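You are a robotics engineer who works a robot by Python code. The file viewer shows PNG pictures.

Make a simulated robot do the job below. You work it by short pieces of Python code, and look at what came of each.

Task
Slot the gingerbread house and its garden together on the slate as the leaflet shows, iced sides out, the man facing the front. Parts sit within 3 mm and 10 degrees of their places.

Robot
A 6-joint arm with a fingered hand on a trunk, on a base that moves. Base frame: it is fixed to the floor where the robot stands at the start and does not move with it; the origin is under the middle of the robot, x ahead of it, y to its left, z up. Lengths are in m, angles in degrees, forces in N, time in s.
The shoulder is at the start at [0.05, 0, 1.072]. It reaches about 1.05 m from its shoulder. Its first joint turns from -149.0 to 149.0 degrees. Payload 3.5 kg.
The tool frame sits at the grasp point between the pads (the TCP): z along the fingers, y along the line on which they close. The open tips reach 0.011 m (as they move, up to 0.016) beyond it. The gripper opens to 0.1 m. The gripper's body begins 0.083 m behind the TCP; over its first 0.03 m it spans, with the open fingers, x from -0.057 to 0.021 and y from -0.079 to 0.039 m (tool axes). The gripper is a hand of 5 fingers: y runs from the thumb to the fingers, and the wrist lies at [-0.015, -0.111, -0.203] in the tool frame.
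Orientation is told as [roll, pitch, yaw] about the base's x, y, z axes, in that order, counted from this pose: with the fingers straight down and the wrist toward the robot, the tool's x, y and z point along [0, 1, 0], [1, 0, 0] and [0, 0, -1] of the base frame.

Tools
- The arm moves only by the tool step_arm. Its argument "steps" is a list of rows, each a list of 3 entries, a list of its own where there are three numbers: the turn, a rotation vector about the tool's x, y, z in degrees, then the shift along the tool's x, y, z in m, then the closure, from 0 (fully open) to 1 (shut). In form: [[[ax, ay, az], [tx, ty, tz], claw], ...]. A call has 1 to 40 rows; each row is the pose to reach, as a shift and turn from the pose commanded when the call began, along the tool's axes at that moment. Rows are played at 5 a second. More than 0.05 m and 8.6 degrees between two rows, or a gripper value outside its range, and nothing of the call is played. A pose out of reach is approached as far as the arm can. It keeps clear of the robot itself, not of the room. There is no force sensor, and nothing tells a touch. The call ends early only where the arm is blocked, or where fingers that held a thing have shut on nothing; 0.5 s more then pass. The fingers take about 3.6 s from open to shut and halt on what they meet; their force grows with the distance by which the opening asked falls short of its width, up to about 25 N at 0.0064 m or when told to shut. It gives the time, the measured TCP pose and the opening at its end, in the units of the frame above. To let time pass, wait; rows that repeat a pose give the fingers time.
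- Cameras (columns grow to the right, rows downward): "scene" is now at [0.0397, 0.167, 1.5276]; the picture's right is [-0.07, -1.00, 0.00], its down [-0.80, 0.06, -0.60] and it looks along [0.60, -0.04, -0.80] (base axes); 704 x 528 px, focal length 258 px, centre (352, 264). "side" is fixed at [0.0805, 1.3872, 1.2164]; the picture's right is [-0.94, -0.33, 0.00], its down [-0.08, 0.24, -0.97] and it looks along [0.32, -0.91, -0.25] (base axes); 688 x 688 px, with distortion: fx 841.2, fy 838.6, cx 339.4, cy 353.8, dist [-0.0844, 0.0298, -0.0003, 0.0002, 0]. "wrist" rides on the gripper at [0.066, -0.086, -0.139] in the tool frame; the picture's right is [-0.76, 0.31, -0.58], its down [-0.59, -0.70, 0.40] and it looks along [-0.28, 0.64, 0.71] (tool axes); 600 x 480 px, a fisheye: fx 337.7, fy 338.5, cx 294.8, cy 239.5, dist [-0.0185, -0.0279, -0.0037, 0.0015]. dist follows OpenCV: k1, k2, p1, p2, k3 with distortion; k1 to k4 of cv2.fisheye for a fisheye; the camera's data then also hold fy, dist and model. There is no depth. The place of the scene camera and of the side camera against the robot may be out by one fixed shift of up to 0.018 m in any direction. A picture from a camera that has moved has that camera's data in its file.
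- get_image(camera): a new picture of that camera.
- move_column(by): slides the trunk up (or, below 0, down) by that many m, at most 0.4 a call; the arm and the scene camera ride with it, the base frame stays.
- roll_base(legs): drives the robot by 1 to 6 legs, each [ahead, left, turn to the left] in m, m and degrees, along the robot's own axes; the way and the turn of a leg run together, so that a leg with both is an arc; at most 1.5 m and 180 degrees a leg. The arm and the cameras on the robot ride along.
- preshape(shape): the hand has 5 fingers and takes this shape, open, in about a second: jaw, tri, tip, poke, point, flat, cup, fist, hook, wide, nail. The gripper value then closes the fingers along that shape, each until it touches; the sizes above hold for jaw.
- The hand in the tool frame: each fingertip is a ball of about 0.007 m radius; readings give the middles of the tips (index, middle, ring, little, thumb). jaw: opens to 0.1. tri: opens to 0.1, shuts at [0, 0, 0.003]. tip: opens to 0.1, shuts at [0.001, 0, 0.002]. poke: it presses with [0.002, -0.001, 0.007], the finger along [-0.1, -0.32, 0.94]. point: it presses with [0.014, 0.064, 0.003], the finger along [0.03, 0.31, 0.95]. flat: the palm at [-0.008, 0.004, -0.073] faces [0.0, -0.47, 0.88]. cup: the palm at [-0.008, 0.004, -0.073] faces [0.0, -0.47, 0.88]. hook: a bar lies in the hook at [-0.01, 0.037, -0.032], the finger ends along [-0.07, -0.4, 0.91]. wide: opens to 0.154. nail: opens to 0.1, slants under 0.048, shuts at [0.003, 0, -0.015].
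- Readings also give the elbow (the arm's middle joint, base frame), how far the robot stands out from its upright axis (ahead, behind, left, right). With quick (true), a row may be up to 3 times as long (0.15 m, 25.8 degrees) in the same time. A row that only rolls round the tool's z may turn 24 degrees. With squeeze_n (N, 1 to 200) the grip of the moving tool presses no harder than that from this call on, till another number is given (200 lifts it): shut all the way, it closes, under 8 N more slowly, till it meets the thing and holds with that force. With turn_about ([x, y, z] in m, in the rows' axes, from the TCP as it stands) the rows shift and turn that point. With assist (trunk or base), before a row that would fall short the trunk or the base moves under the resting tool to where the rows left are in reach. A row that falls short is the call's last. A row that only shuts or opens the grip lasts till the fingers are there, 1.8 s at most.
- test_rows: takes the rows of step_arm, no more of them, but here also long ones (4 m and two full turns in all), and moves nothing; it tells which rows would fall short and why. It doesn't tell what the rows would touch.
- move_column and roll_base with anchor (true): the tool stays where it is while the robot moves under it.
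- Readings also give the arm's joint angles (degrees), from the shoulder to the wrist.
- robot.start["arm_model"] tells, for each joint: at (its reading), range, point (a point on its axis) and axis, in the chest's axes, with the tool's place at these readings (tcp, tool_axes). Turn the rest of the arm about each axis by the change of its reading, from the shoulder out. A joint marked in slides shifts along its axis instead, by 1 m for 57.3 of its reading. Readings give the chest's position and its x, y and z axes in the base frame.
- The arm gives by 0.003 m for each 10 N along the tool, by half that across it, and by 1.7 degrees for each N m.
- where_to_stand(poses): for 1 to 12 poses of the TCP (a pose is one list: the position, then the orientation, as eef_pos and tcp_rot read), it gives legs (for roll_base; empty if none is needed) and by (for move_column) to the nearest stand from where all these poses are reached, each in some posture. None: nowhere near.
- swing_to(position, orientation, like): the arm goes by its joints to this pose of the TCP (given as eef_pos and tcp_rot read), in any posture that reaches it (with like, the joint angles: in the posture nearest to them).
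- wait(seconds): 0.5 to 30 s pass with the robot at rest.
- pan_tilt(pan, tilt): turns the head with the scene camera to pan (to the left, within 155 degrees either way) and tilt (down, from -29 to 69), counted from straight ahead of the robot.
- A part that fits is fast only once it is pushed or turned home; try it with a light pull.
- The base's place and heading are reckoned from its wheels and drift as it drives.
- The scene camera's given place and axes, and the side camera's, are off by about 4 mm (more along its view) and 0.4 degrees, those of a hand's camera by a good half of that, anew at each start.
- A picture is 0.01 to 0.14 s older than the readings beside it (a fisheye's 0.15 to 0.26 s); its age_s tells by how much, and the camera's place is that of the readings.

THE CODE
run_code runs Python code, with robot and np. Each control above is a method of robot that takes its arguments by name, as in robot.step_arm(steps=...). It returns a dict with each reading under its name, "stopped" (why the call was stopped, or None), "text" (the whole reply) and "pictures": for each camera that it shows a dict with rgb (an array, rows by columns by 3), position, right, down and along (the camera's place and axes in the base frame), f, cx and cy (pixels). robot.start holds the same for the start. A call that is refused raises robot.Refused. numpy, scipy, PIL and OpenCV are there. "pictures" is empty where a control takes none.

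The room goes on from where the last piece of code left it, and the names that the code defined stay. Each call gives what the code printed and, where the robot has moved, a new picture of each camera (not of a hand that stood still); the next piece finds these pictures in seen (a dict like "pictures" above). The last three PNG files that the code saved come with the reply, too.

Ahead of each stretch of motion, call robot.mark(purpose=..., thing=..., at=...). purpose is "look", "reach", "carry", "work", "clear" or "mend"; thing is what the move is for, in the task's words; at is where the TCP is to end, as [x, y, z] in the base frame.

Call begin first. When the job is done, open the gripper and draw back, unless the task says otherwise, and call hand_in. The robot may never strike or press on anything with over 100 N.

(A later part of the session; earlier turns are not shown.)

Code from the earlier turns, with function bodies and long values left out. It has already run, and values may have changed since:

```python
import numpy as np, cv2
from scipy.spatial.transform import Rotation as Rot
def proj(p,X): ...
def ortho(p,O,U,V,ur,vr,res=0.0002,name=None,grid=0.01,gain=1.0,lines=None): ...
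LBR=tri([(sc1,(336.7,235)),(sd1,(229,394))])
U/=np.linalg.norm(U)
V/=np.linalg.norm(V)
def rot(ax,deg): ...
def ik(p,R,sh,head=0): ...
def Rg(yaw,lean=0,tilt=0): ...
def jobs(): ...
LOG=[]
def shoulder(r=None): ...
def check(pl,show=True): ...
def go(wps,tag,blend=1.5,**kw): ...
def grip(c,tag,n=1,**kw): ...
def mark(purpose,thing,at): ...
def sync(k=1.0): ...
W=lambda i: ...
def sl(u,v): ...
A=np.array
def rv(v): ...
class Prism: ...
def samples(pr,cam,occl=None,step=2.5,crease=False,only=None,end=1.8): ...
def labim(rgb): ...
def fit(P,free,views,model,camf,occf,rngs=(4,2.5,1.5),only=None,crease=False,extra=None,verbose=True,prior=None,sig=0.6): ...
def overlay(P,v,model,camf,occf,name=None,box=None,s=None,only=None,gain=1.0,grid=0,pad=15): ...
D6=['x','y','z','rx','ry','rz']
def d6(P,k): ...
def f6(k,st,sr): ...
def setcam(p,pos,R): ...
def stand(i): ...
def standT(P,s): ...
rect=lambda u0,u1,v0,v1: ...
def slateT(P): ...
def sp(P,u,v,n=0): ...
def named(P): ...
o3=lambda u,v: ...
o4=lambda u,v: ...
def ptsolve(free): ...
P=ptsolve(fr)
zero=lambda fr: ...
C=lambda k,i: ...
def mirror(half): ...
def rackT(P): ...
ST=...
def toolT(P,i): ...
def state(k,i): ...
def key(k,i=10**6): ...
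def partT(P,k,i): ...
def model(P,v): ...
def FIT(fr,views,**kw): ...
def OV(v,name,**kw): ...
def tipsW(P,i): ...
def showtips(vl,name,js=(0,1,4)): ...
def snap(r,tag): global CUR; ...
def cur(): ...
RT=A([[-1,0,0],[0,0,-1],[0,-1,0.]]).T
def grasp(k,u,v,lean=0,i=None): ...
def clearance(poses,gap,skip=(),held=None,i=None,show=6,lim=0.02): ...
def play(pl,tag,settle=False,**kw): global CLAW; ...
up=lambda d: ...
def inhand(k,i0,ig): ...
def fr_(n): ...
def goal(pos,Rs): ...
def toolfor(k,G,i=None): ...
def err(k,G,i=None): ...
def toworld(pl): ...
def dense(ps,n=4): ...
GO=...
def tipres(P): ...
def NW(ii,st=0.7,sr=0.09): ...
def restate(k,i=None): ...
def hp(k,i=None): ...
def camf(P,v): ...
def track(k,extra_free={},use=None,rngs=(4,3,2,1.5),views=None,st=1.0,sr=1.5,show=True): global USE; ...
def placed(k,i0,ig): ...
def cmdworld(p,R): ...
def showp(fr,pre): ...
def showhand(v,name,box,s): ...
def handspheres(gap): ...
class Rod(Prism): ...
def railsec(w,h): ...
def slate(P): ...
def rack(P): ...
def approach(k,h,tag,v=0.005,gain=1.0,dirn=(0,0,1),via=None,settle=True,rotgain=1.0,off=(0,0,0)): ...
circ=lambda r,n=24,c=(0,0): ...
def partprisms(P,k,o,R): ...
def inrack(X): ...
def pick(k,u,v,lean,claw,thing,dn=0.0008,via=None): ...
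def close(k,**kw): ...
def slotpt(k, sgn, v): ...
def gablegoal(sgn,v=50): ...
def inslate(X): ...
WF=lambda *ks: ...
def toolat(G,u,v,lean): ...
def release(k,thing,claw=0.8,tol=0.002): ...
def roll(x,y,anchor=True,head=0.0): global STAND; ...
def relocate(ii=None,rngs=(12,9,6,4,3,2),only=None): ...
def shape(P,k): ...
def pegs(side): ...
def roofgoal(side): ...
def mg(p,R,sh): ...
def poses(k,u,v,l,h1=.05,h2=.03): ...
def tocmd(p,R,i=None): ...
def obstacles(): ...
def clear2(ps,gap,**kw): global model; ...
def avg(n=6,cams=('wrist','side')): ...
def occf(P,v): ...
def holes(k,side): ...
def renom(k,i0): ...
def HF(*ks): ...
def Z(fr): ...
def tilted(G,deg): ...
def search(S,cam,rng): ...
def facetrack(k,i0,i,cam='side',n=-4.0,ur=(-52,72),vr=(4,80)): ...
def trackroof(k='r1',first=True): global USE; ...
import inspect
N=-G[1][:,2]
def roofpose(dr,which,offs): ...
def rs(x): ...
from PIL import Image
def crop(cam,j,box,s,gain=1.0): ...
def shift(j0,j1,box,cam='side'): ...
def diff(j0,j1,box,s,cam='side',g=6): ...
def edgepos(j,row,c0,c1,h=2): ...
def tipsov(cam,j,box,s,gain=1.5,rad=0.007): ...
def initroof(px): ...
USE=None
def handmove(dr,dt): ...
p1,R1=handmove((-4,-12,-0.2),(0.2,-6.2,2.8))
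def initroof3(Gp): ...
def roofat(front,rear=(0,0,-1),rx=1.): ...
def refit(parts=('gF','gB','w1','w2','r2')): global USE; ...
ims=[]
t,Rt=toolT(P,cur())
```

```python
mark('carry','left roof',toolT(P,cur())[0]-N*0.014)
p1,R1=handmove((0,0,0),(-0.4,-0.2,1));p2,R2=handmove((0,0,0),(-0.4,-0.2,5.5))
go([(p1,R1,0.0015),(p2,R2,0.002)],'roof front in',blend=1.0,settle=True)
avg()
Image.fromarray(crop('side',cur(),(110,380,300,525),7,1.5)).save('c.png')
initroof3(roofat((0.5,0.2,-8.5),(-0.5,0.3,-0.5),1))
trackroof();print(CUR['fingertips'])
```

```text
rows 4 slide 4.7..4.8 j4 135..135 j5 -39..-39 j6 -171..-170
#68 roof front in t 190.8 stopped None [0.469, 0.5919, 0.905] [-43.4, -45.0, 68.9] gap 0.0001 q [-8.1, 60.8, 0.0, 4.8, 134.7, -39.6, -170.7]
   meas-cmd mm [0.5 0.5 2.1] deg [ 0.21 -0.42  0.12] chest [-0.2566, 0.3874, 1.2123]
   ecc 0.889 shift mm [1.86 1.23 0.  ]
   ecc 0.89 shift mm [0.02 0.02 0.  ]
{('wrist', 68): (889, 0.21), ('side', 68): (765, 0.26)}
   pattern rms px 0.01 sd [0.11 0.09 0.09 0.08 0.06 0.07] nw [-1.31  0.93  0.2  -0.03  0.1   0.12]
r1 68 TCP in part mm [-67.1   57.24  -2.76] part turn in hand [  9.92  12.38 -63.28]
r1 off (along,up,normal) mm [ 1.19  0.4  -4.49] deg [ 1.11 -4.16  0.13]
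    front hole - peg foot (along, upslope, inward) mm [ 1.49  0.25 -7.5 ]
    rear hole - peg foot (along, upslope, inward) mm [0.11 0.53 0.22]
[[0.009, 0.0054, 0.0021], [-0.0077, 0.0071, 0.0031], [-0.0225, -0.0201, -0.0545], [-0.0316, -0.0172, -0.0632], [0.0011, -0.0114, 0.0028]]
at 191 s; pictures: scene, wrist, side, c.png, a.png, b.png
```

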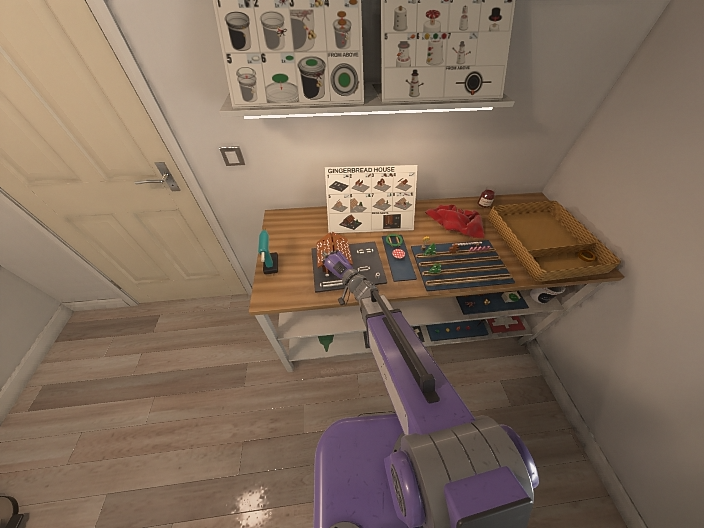

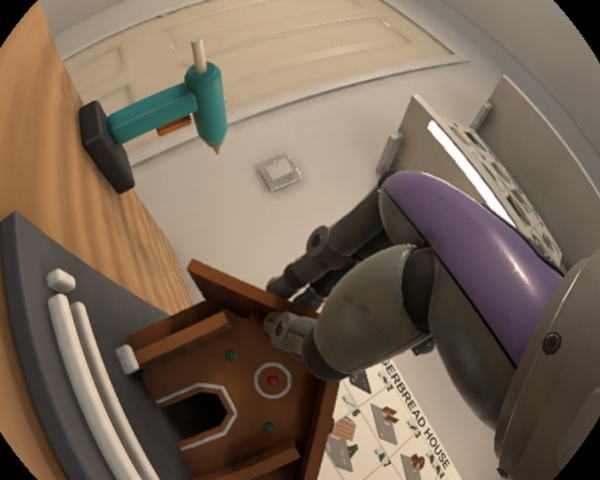

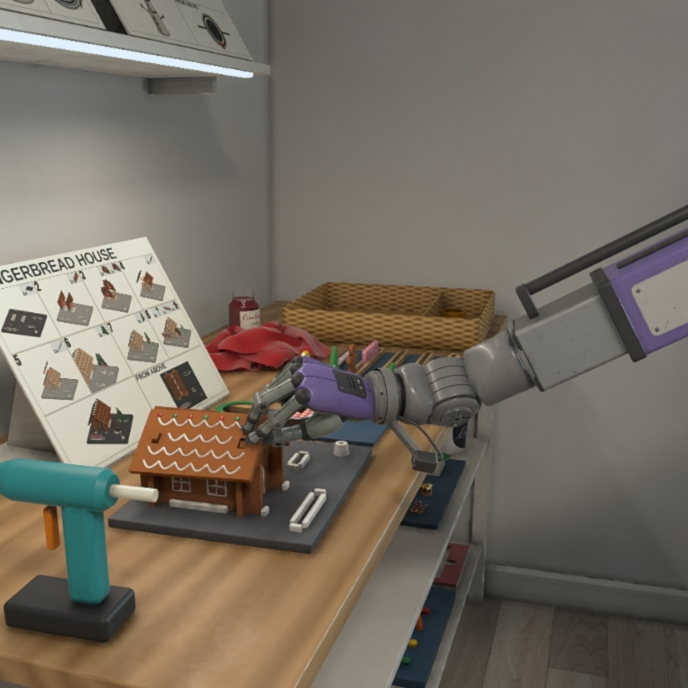

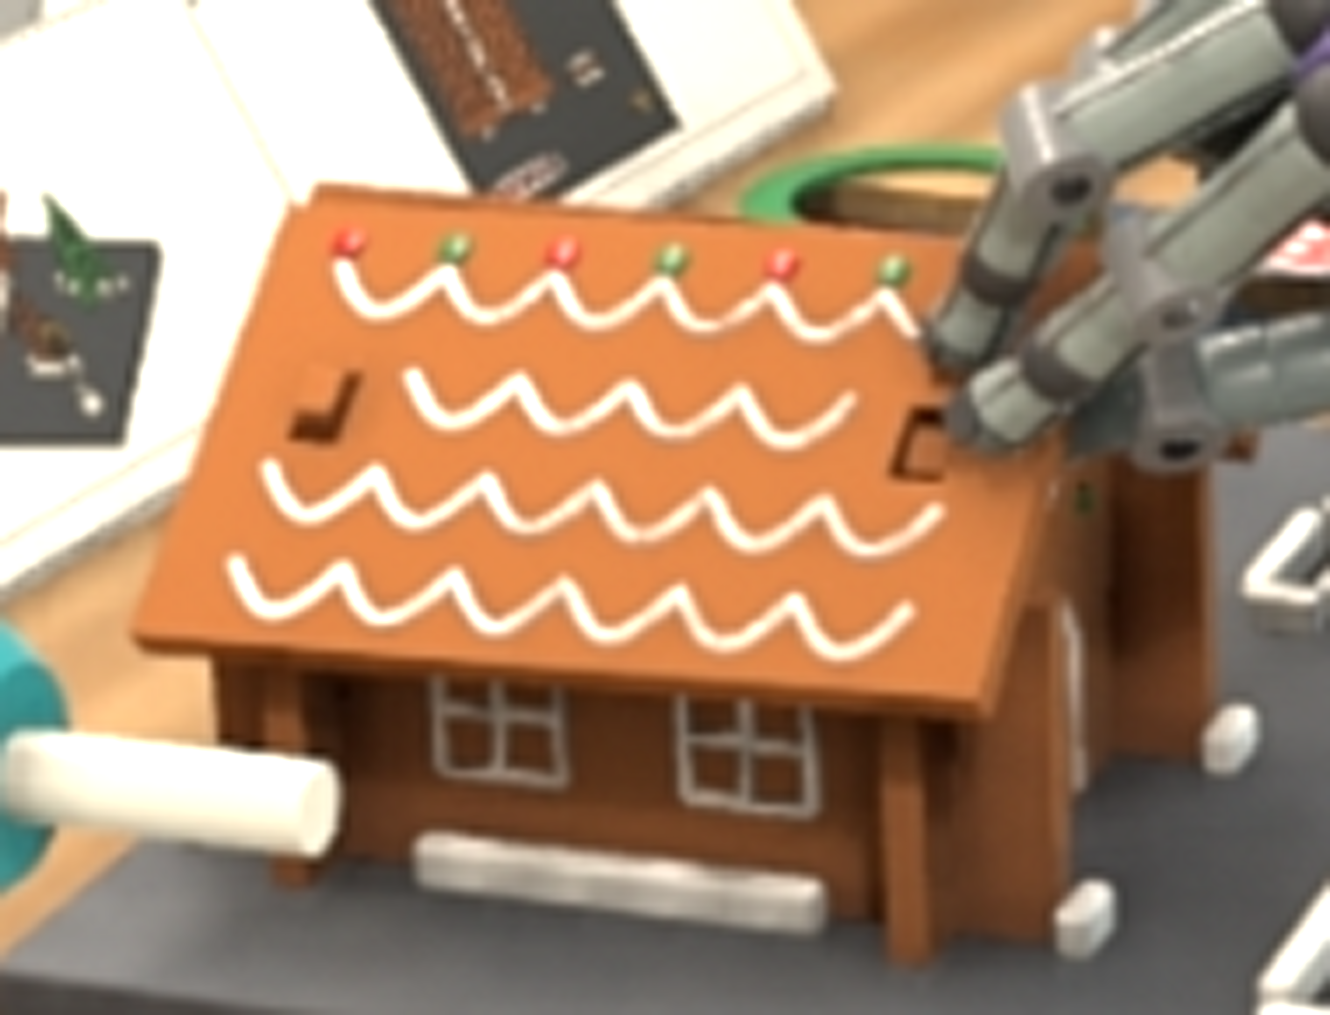

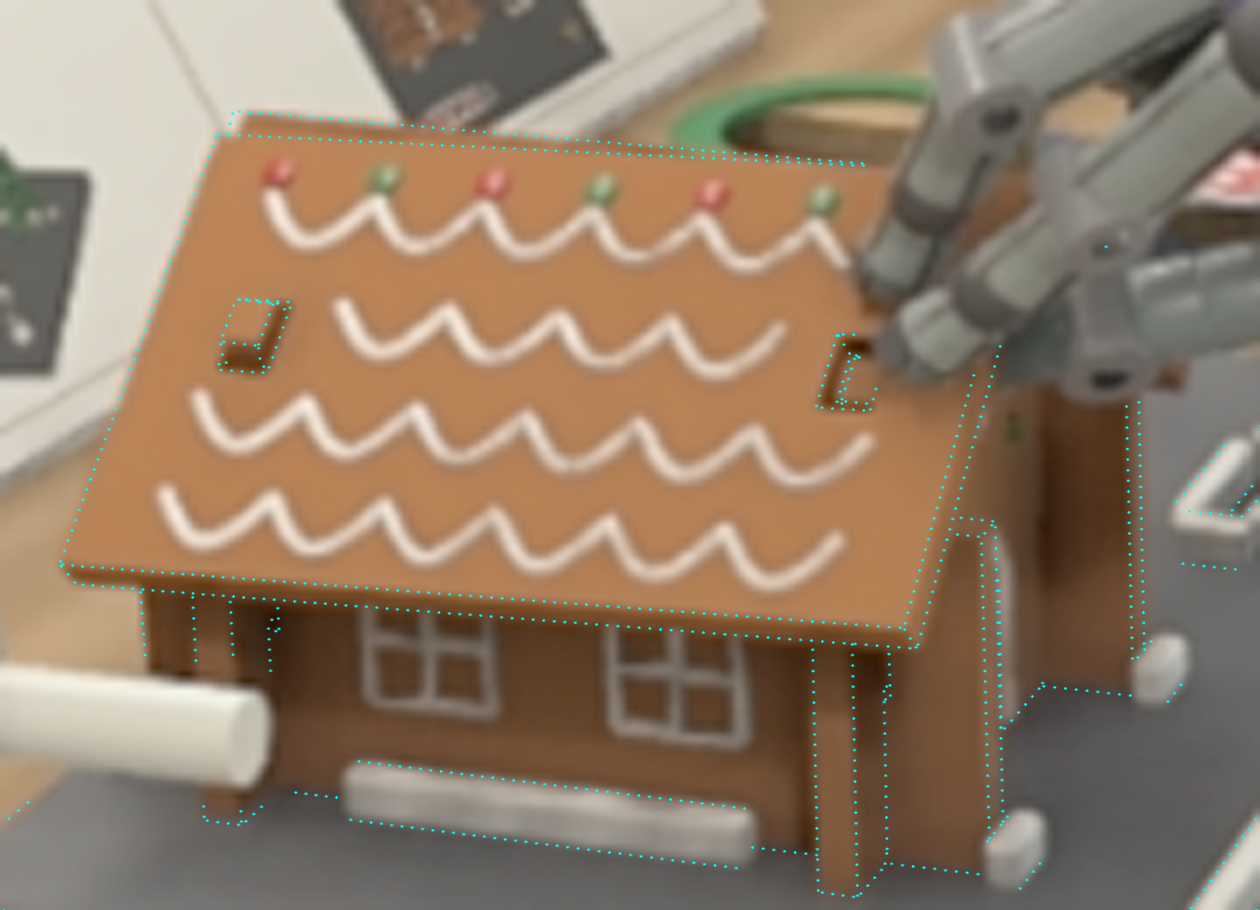

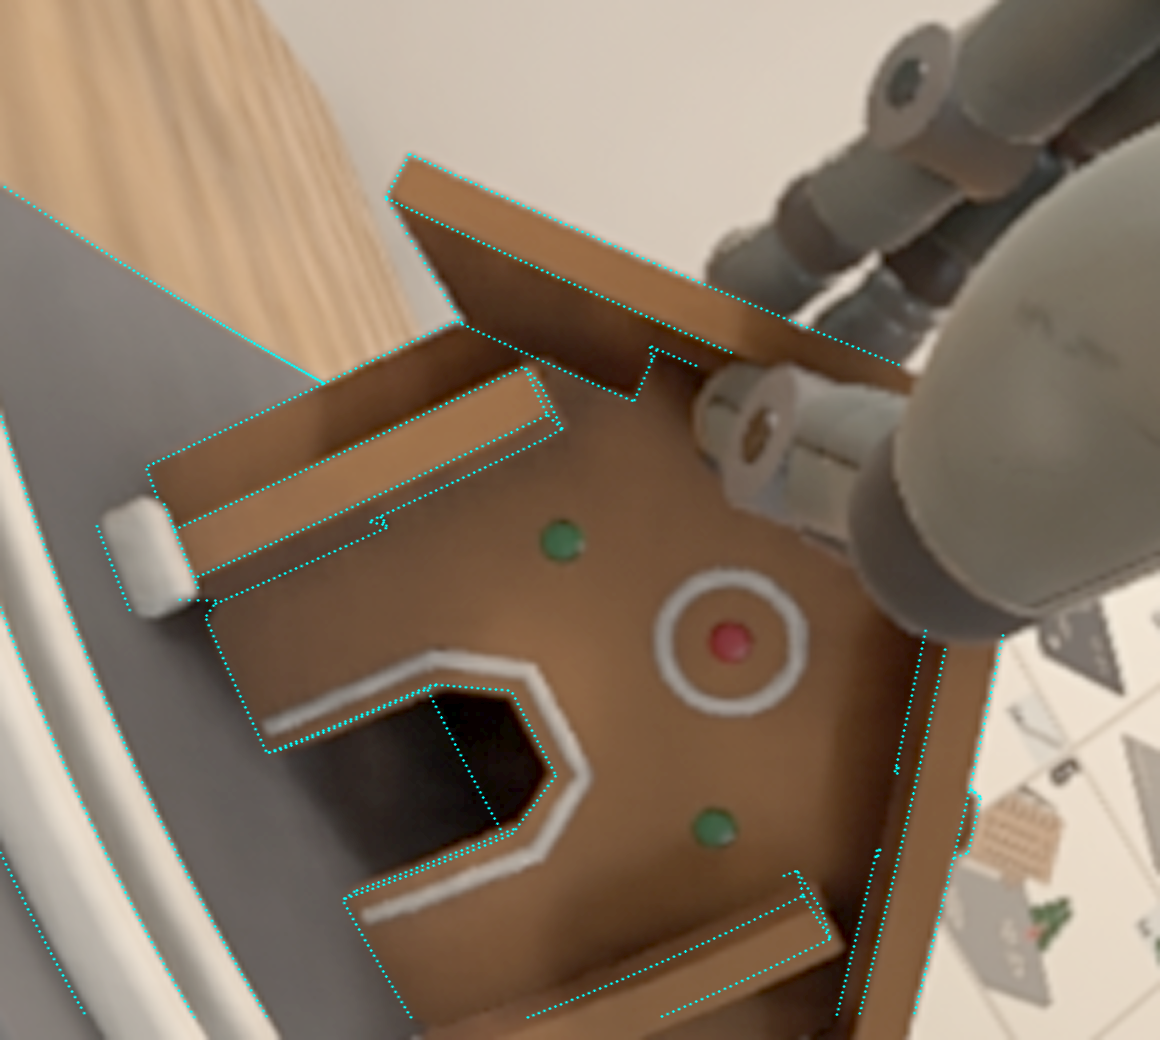

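```python
p2,R2=handmove((0,3,0),(-0.1,-0.3,7.0))
go([(p2,R2,0.0025)],'roof home',blend=1.0,settle=True)
avg()
initroof3(roofat((1.2,0.0,-0.5),(0,0.3,0),1))
trackroof();print(CUR['fingertips'])
t,Rt=toolT(P,cur());G=GO['r1']();print('thumb-peg',np.round((t+Rt@A([.001,-.0093,.0028])-pegs(-1)[0])@G[1]*1000,1),'open',np.round((t+Rt@A([.0,-.0165,.004])-pegs(-1)[0])@G[1]*1000,1));print(np.round(G[1].T@Rt,2))
```

```text
rows 4 slide 4.9..5.3 j4 133..134 j5 -43..-40 j6 -171..-171
#69 roof home t 192.7 stopped None [0.4681, 0.5872, 0.8991] [-46.4, -45.7, 72.7] gap 0.0001 q [-6.8, 59.8, 0.0, 5.2, 133.5, -43.8, -171.4]
   meas-cmd mm [-0.8  0.1  1.7] deg [-0.06 -0.39 -0.18] chest [-0.2566, 0.3874, 1.2123]
   ecc 0.885 shift mm [1.13 0.49 0.  ]
   ecc 0.885 shift mm [0.04 0.03 0.  ]
{('wrist', 69): (921, 0.24), ('side', 69): (741, 0.25)}
   pattern rms px 0.01 sd [0.1  0.08 0.1  0.08 0.07 0.07] nw [-0.66  0.66  1.86 -0.17  0.16  0.15]
r1 69 TCP in part mm [-67.22  57.26  -2.7 ] part turn in hand [  9.85  12.36 -63.39]
r1 off (along,up,normal) mm [ 0.99  0.48 -1.56] deg [ 0.96 -1.26  0.02]
    front hole - peg foot (along, upslope, inward) mm [ 1.45  0.42 -1.94]
    rear hole - peg foot (along, upslope, inward) mm [0.32 0.54 0.32]
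[[0.009, 0.0054, 0.0021], [-0.0077, 0.0071, 0.0031], [-0.0225, -0.0201, -0.0545], [-0.0316, -0.0172, -0.0632], [0.0, -0.0109, 0.0027]]
thumb-peg [-12.3  11.1   1.3] open [-12.9  11.5   8.6]
[[-0.43  0.28  0.86]
 [-0.9  -0.01 -0.44]
 [-0.11 -0.96  0.26]]
at 193 s; pictures: scene, wrist, side, a.png, b.png
```

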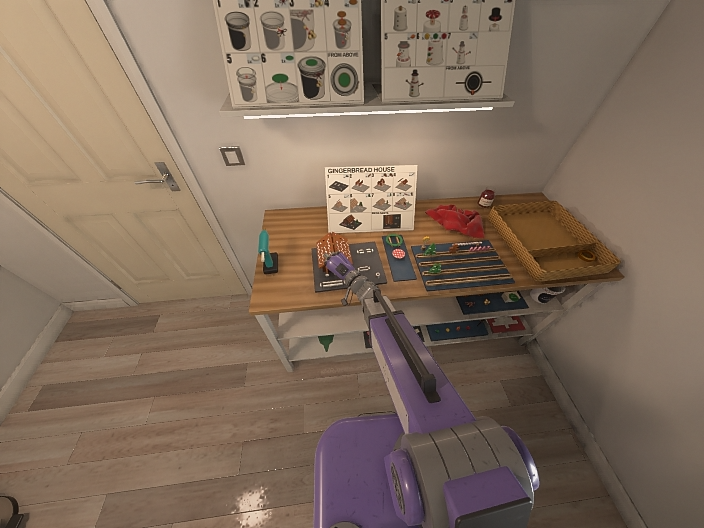

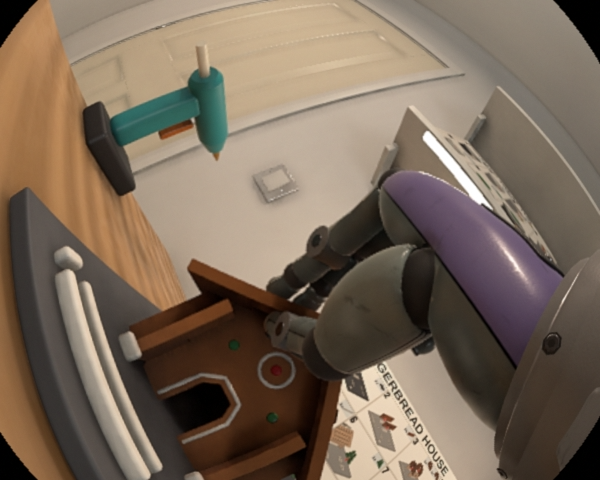

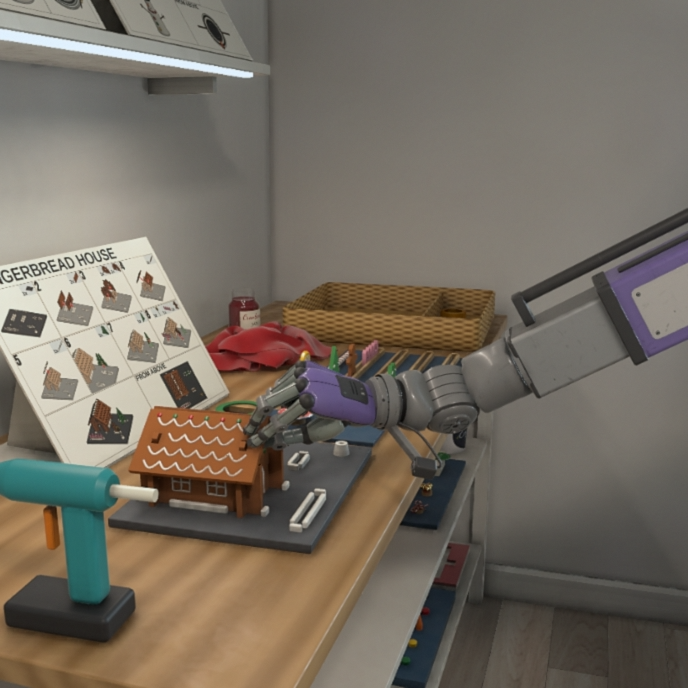

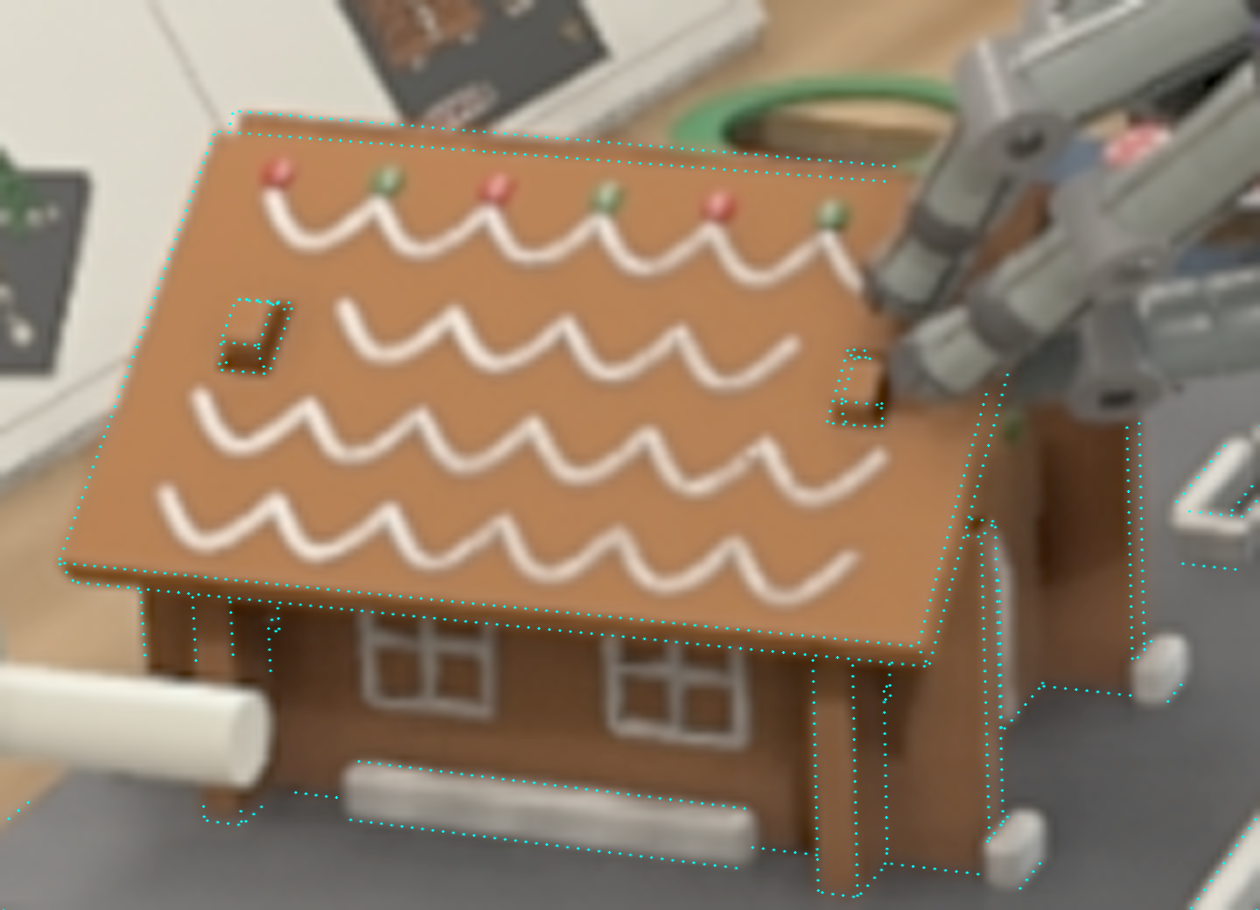

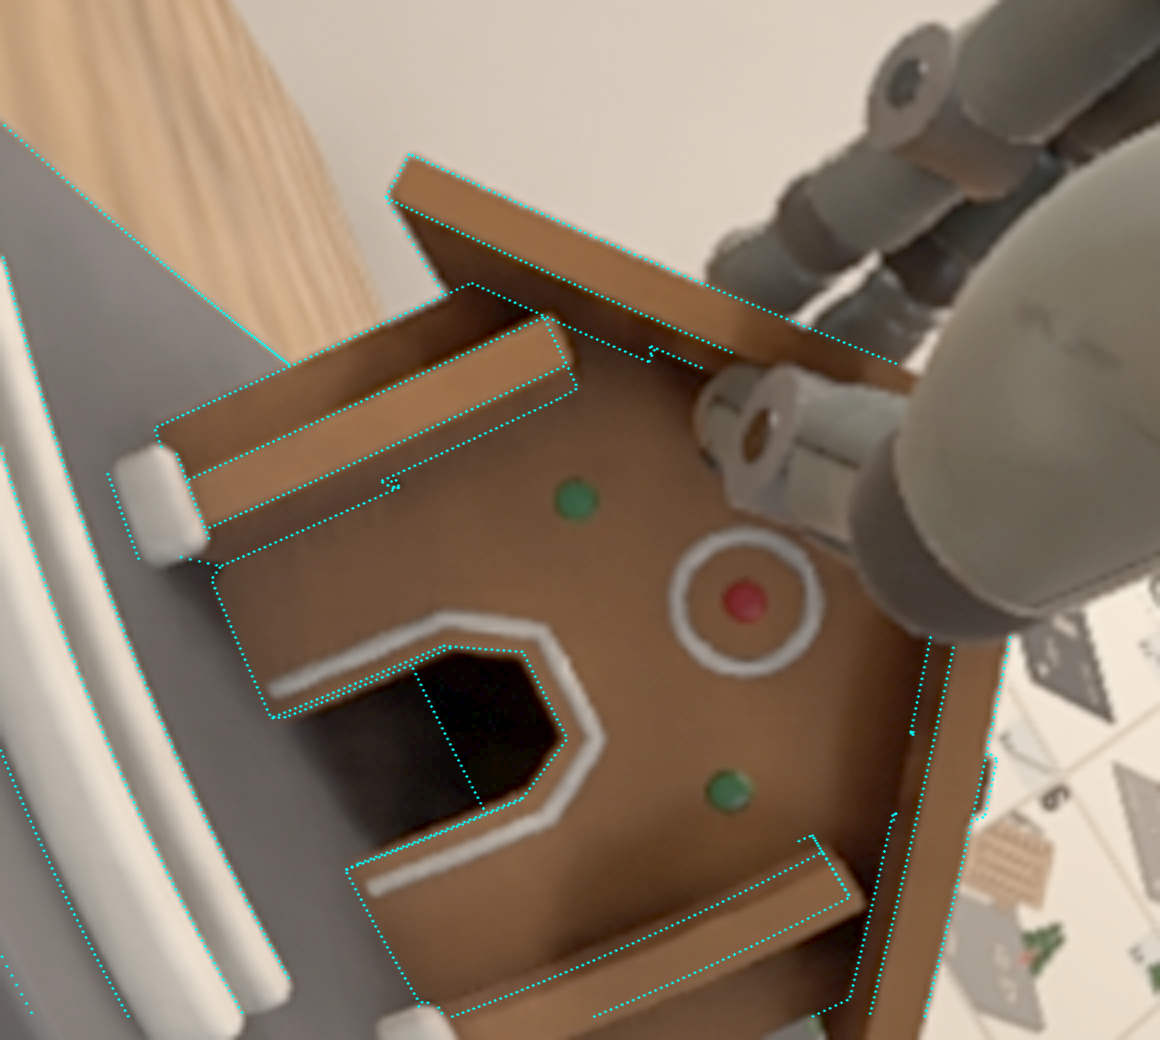

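```python
p2,R2=handmove((0,0.8,0),(0,-0.2,1.9))
go([(p2,R2,0.002)],'roof seated',blend=1.0)
ig=cur();mark('clear','left roof',toolT(P,cur())[0]-G[1][:,0]*0.03)
grip(0.86,'release r1',settle=True);avg()
o,R=GO['r1']();t,Rs=slateT(P);ST['r1'].append((cur(),'slate',(Rs.T@(o+R@A([.0008,0,0])-t),Rs.T@R@rot('x',1))))
trackroof();refit();trackroof();print(CUR['fingertips'])
for q in('w1','w2','gF','gB','r1','r2'):
    o,R=partT(P,q,cur());print(q,np.round(inslate(o),1),np.round(np.degrees(Rot.from_matrix(Rs.T@R).as_euler('ZXY')),1))
```

```text
rows 2 slide 5.3..5.4 j4 133..133 j5 -45..-44 j6 -171..-171
#70 roof seated t 193.3 stopped None [0.468, 0.5883, 0.8984] [-46.5, -45.9, 73.6] gap 0.0001 q [-6.5, 59.7, 0.0, 5.4, 132.7, -44.6, -171.0]
   meas-cmd mm [-1.   2.3  2.5] deg [0.04 0.08 0.12] chest [-0.2567, 0.3874, 1.2123]
rows 1 slide 5.4..5.4 j4 133..133 j5 -45..-45 j6 -171..-171
#71 release r1 t 195.4 stopped None [0.47, 0.5871, 0.897] [-46.6, -45.8, 73.6] gap 0.0143 q [-6.4, 59.6, 0.0, 5.4, 132.6, -44.6, -171.0]
   meas-cmd mm [1.  1.1 1.1] deg [-0.07  0.04  0.05] chest [-0.2565, 0.3874, 1.2123]
   tips [[0.0085, 0.0138, 0.0048], [-0.0091, 0.0137, 0.0035], [-0.0224, -0.0172, -0.0407], [-0.0336, -0.0162, -0.0494], [0.0005, -0.0147, 0.003]]
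   ecc 0.873 shift mm [1.91 0.68 0.  ]
   ecc 0.874 shift mm [0.09 0.05 0.  ]
{('wrist', 71): (882, 0.23), ('side', 71): (750, 0.26)}
   pattern rms px 0.03 sd [0.06 0.05 0.1  0.09 0.06 0.04] nw [-1.26  0.99  0.81 -0.13  0.17  0.13]
r1 71 TCP in part mm [-68.04  57.72  -1.35] part turn in hand [ 10.12  12.43 -62.45]
r1 off (along,up,normal) mm [ 2.21 -0.09 -0.8 ] deg [ 0.89 -0.55  0.52]
    front hole - peg foot (along, upslope, inward) mm [ 2.33 -0.63 -0.58]
    rear hole - peg foot (along, upslope, inward) mm [1.22 0.44 0.36]
{('wrist', 71): (882, 0.23), ('side', 71): (577, 0.23)}
gF [-0.02 -0.25  0.79 -0.19  0.45  0.2 ]
gB [ 0.09  0.16 -0.3  -0.1   0.01 -0.04]
w1 [-0.47  0.   -1.08 -1.22  0.    0.  ]
w2 [ 0.09  0.    0.06 -0.11  0.    0.  ]
r2 [ 0.66 -0.22 -0.31  0.28 -0.05 -0.13]
   ecc 0.874 shift mm [0.07 0.05 0.  ]
   ecc 0.873 shift mm [0.07 0.06 0.  ]
{('wrist', 71): (967, 0.22), ('side', 71): (750, 0.24)}
   pattern rms px 0.03 sd [0.06 0.05 0.1  0.09 0.06 0.04] nw [-1.4   1.08  0.74 -0.15  0.12  0.07]
r1 71 TCP in part mm [-68.16  57.82  -1.36] part turn in hand [ 10.12  12.42 -62.54]
r1 off (along,up,normal) mm [ 1.9  -0.26 -0.92] deg [ 0.88 -0.61  0.58]
    front hole - peg foot (along, upslope, inward) mm [ 2.02 -0.75 -0.87]
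    rear hole - peg foot (along, upslope, inward) mm [0.8  0.22 0.4 ]
[[0.0085, 0.0138, 0.0048], [-0.0091, 0.0137, 0.0035], [-0.0224, -0.0172, -0.0407], [-0.0336, -0.0162, -0.0494], [0.0005, -0.0147, 0.003]]
w1 [-16.6  30.4   0.4] [-86.3  89.7  -3.1]
w2 [-92.8  29.5   0.5] [89.7 89.6  0.7]
gF [-53.8 -24.1   0.6] [-169.5   89.2  -10.6]
gB [-55.5  85.    0.7] [-153.6   89.4  154.3]
r1 [-121.8   30.8   47.8] [-89.9  40.1 179.9]
r2 [12.7 32.4 48.5] [ 91.9  39.6 179.6]
at 195 s; pictures: scene, wrist, side, a.png, b.png
```

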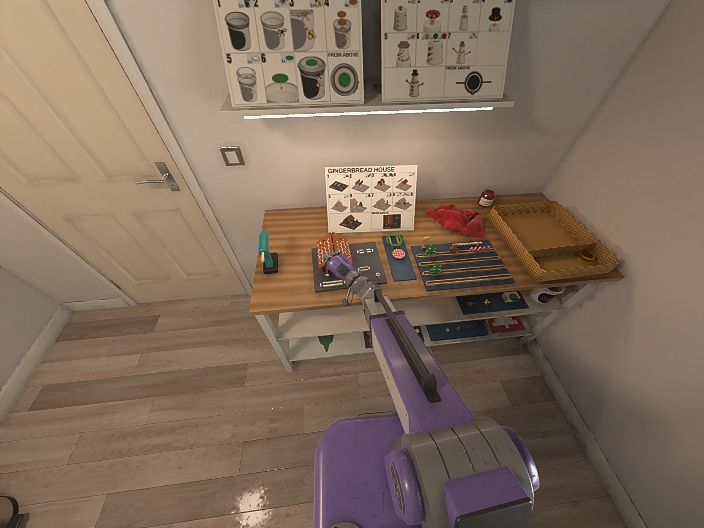

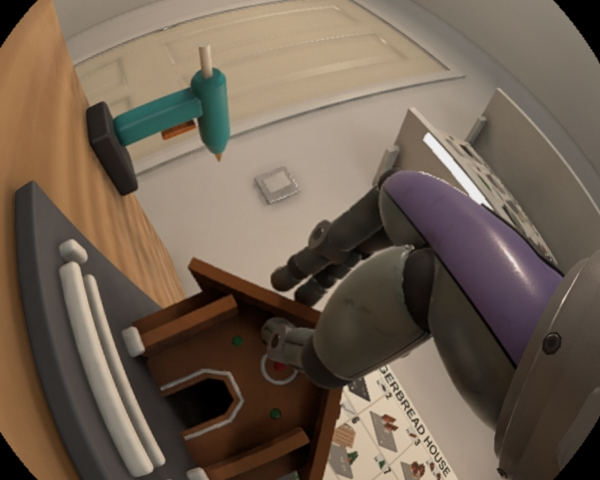

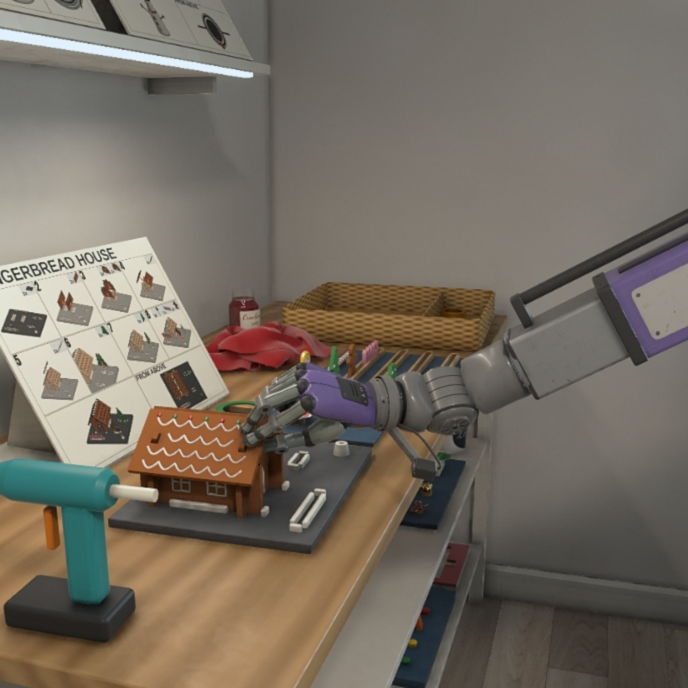

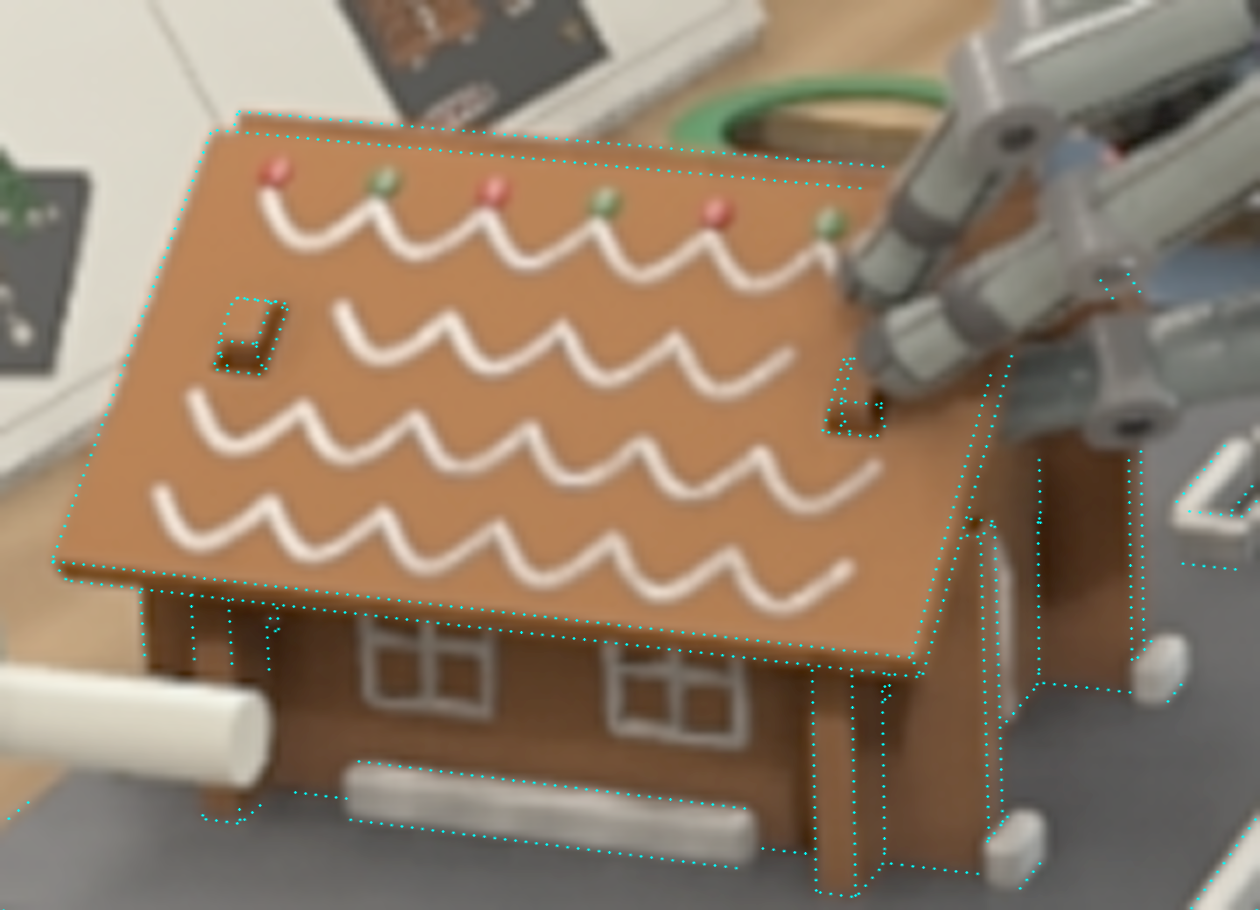

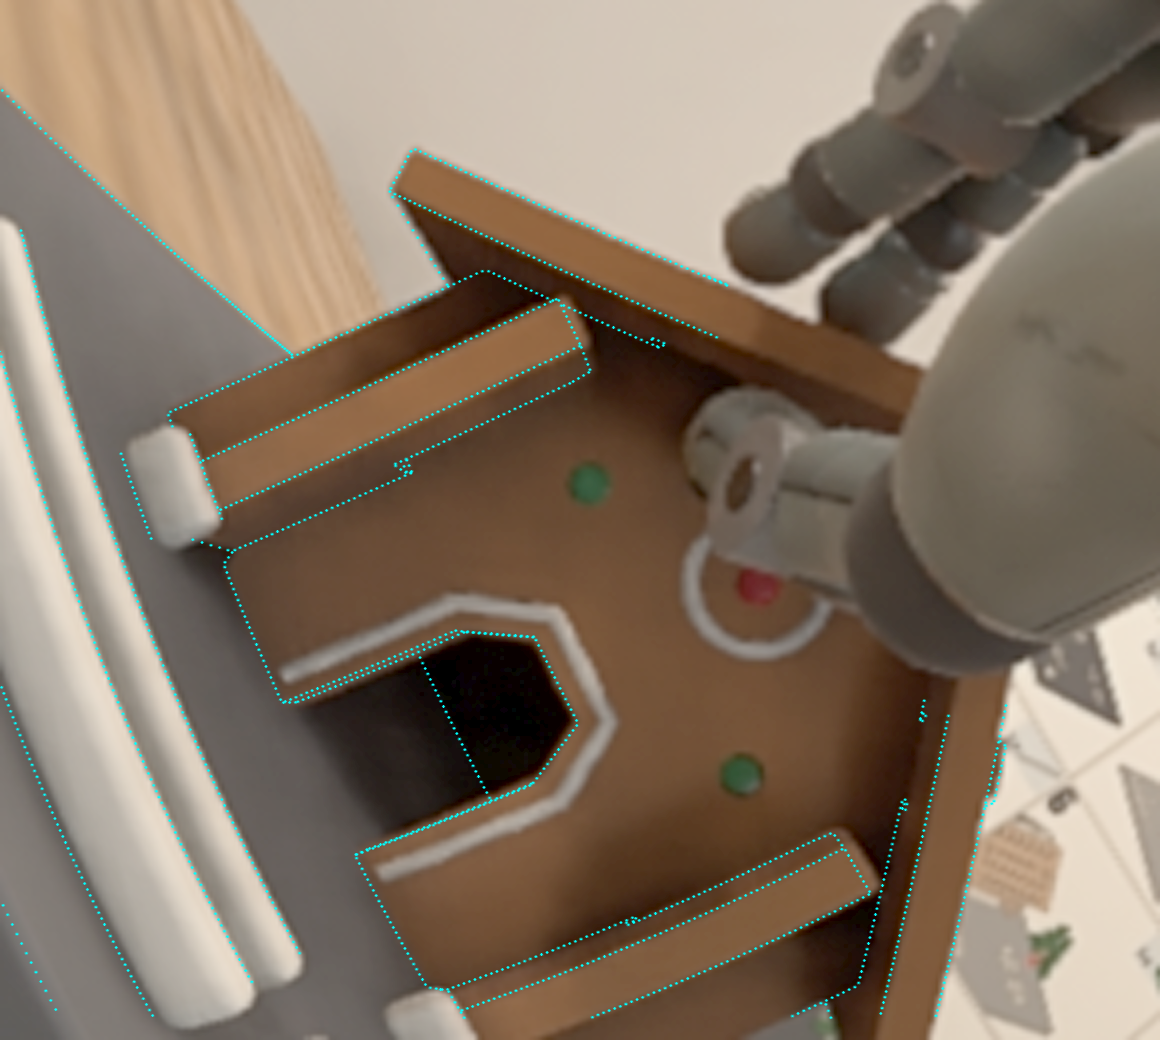

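```python
for q in('cane','tA','tB','lol','fence','man'):
    o,R=partT(P,q,cur());G=GO[q]();print(q,np.round(o,4),np.round(R[:,0],3),np.round(R[:,1],3),'->',np.round(G[0],4),np.round(G[1][:,0],3))
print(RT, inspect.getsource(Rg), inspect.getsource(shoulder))
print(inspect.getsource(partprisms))
print({k:round(v,2) for k,v in P.items() if '@' not in k and not k.startswith('nw')})
print([ (j,LOG[j]['tag']) for j in range(len(LOG))])
```

```text
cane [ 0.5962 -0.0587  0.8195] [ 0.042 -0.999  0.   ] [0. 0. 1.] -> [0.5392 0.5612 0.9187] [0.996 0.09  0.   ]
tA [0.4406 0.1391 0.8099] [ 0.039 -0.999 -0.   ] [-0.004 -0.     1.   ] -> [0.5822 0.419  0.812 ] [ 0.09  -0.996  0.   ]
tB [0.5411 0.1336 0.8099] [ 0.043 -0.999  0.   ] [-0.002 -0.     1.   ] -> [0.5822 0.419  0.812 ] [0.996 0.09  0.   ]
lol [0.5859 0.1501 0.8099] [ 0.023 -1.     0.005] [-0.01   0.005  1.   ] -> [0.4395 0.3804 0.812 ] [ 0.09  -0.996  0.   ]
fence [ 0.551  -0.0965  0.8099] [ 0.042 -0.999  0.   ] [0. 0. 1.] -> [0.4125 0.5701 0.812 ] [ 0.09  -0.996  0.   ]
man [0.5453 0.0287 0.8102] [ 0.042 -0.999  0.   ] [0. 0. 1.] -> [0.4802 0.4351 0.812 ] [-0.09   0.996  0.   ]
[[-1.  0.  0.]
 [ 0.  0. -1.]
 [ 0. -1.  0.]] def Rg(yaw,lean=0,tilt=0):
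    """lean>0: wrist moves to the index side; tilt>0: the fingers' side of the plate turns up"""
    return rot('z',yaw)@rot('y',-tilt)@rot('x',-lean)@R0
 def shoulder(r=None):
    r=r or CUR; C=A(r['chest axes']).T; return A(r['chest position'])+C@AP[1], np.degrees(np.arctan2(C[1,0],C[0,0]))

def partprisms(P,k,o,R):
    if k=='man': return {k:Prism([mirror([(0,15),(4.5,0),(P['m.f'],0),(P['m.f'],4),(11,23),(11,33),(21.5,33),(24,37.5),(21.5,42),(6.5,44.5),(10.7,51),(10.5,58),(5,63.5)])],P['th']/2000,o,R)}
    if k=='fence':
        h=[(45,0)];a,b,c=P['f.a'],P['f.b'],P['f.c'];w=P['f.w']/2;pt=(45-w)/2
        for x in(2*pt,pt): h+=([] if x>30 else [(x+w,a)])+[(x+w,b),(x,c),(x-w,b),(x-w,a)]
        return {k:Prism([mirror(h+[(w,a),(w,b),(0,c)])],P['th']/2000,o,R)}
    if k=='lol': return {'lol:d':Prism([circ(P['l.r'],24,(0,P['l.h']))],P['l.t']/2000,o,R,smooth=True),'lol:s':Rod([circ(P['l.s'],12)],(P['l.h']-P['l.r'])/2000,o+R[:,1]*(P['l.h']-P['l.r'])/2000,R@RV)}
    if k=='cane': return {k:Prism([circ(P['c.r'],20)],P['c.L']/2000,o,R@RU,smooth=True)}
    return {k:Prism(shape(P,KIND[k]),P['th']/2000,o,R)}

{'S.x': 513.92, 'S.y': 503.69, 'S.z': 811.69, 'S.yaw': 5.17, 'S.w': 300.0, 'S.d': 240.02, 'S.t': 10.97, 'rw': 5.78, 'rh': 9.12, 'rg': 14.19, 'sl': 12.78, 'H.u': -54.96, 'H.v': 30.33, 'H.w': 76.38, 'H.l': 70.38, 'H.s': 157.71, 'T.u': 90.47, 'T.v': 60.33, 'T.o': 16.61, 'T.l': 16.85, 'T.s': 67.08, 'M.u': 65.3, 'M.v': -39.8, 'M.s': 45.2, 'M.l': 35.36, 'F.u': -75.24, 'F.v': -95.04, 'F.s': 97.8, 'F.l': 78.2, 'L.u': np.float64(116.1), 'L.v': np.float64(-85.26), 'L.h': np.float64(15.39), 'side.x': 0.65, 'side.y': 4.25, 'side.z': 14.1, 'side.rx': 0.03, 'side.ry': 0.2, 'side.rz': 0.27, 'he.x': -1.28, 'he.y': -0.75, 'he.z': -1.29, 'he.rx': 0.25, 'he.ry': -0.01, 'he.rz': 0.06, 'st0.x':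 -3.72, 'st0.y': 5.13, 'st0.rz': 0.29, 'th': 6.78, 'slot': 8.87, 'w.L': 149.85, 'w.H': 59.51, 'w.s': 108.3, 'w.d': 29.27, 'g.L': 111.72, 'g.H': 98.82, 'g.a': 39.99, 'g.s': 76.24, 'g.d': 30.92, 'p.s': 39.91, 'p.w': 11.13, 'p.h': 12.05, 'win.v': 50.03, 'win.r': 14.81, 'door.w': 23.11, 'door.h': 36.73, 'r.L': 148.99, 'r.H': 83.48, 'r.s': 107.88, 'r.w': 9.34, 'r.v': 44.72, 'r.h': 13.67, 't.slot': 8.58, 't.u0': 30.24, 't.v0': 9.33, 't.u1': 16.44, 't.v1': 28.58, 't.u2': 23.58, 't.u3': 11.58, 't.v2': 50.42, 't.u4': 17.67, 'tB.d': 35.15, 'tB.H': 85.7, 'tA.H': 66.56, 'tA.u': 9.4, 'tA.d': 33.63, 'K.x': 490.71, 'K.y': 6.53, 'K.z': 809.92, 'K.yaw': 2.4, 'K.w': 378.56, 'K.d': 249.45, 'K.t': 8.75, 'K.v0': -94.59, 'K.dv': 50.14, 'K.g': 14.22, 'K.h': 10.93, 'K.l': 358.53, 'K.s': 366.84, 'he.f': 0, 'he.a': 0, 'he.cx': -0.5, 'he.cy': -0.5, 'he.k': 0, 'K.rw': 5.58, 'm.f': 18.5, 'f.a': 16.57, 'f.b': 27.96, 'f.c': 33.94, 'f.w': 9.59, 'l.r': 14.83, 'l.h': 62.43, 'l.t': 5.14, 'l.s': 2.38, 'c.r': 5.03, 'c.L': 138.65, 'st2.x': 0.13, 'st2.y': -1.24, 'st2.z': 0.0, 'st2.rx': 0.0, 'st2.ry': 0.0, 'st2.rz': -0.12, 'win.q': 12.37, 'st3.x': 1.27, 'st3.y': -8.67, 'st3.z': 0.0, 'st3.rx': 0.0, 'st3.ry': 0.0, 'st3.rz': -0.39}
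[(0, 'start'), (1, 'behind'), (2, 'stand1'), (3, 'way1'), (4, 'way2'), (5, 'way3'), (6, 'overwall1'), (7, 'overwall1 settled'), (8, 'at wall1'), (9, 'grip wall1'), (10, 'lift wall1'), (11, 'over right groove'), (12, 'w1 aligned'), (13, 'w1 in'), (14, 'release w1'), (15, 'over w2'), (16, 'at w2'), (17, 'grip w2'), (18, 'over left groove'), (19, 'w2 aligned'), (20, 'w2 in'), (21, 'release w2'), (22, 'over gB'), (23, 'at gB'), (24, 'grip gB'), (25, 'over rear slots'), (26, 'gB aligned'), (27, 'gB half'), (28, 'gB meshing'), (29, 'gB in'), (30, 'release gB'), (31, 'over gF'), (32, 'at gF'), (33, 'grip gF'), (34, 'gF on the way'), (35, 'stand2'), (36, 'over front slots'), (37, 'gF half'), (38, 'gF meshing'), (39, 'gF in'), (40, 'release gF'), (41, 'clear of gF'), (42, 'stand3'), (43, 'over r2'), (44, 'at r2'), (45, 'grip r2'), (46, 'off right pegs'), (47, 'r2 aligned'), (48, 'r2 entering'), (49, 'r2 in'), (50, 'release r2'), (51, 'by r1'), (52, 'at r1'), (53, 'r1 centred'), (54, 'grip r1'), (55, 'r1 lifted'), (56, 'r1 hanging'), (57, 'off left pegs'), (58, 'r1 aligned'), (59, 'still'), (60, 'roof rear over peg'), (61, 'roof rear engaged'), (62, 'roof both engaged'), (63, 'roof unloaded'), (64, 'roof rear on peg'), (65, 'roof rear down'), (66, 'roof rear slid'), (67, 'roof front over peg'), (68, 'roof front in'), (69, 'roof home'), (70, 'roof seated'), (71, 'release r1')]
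at 195 s; pictures: none, as the robot has not moved
```

```python
print(LBR,U,V)
sc=[]
for j in range(1,len(LOG)):
    try:c=camf(P,('wrist',j))
    except Exception as e: continue
    X=LBR[0]-U*0.3+V*0.06;d=X-c['position'];uv=proj(c,X[None])[0];n=np.cross(U,V)
    if 20<uv[0]<580 and 20<uv[1]<460 and d@c['along']>0: sc.append((round(np.linalg.norm(d),3),j,np.round(uv),round(abs(d@n)/np.linalg.norm(d),2)))
print(sorted(sc,key=lambda t:t[0])[:20])
for j,nm in((2,'a.png'),(34,'b.png'),(42,'c.png')):
    Image.fromarray(ortho(C('wrist',j),LBR[0],U,V,(-.42,0),(0,.3),0.00033,grid=0)).save(nm)
```

```text
(array([0.7197, 0.1598, 0.8048]), array([ 0.1195,  0.6134, -0.2051, -0.1908])) [-0.0078 -1.      0.    ] [ 0.4918 -0.0038  0.8707]
[(np.float64(0.249), 14, array([100.,  20.]), np.float64(0.78)), (np.float64(0.25), 13, array([100.,  22.]), np.float64(0.79)), (np.float64(0.256), 12, array([94., 32.]), np.float64(0.79)), (np.float64(0.262), 11, array([101.,  47.]), np.float64(0.79)), (np.float64(0.343), 46, array([ 55., 253.]), np.float64(0.71)), (np.float64(0.344), 30, array([419., 268.]), np.float64(0.9)), (np.float64(0.345), 29, array([419., 267.]), np.float64(0.9)), (np.float64(0.352), 47, array([ 65., 263.]), np.float64(0.7)), (np.float64(0.356), 28, array([403., 275.]), np.float64(0.9)), (np.float64(0.356), 48, array([ 72., 255.]), np.float64(0.68)), (np.float64(0.359), 49, array([ 78., 251.]), np.float64(0.68)), (np.float64(0.36), 50, array([ 77., 251.]), np.float64(0.68)), (np.float64(0.365), 27, array([390., 286.]), np.float64(0.9)), (np.float64(0.381), 26, array([371., 294.]), np.float64(0.9)), (np.float64(0.382), 4, array([277., 127.]), np.float64(1.0)), (np.float64(0.385), 25, array([365., 281.]), np.float64(0.88)), (np.float64(0.406), 5, array([184.,  53.]), np.float64(0.93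)), (np.float64(0.459), 42, array([393., 402.]), np.float64(0.89)), (np.float64(0.46), 41, array([394., 401.]), np.float64(0.89)), (np.float64(0.462), 68, array([301., 456.]), np.float64(0.88))]
at 195 s; pictures: a.png, b.png, c.png
```

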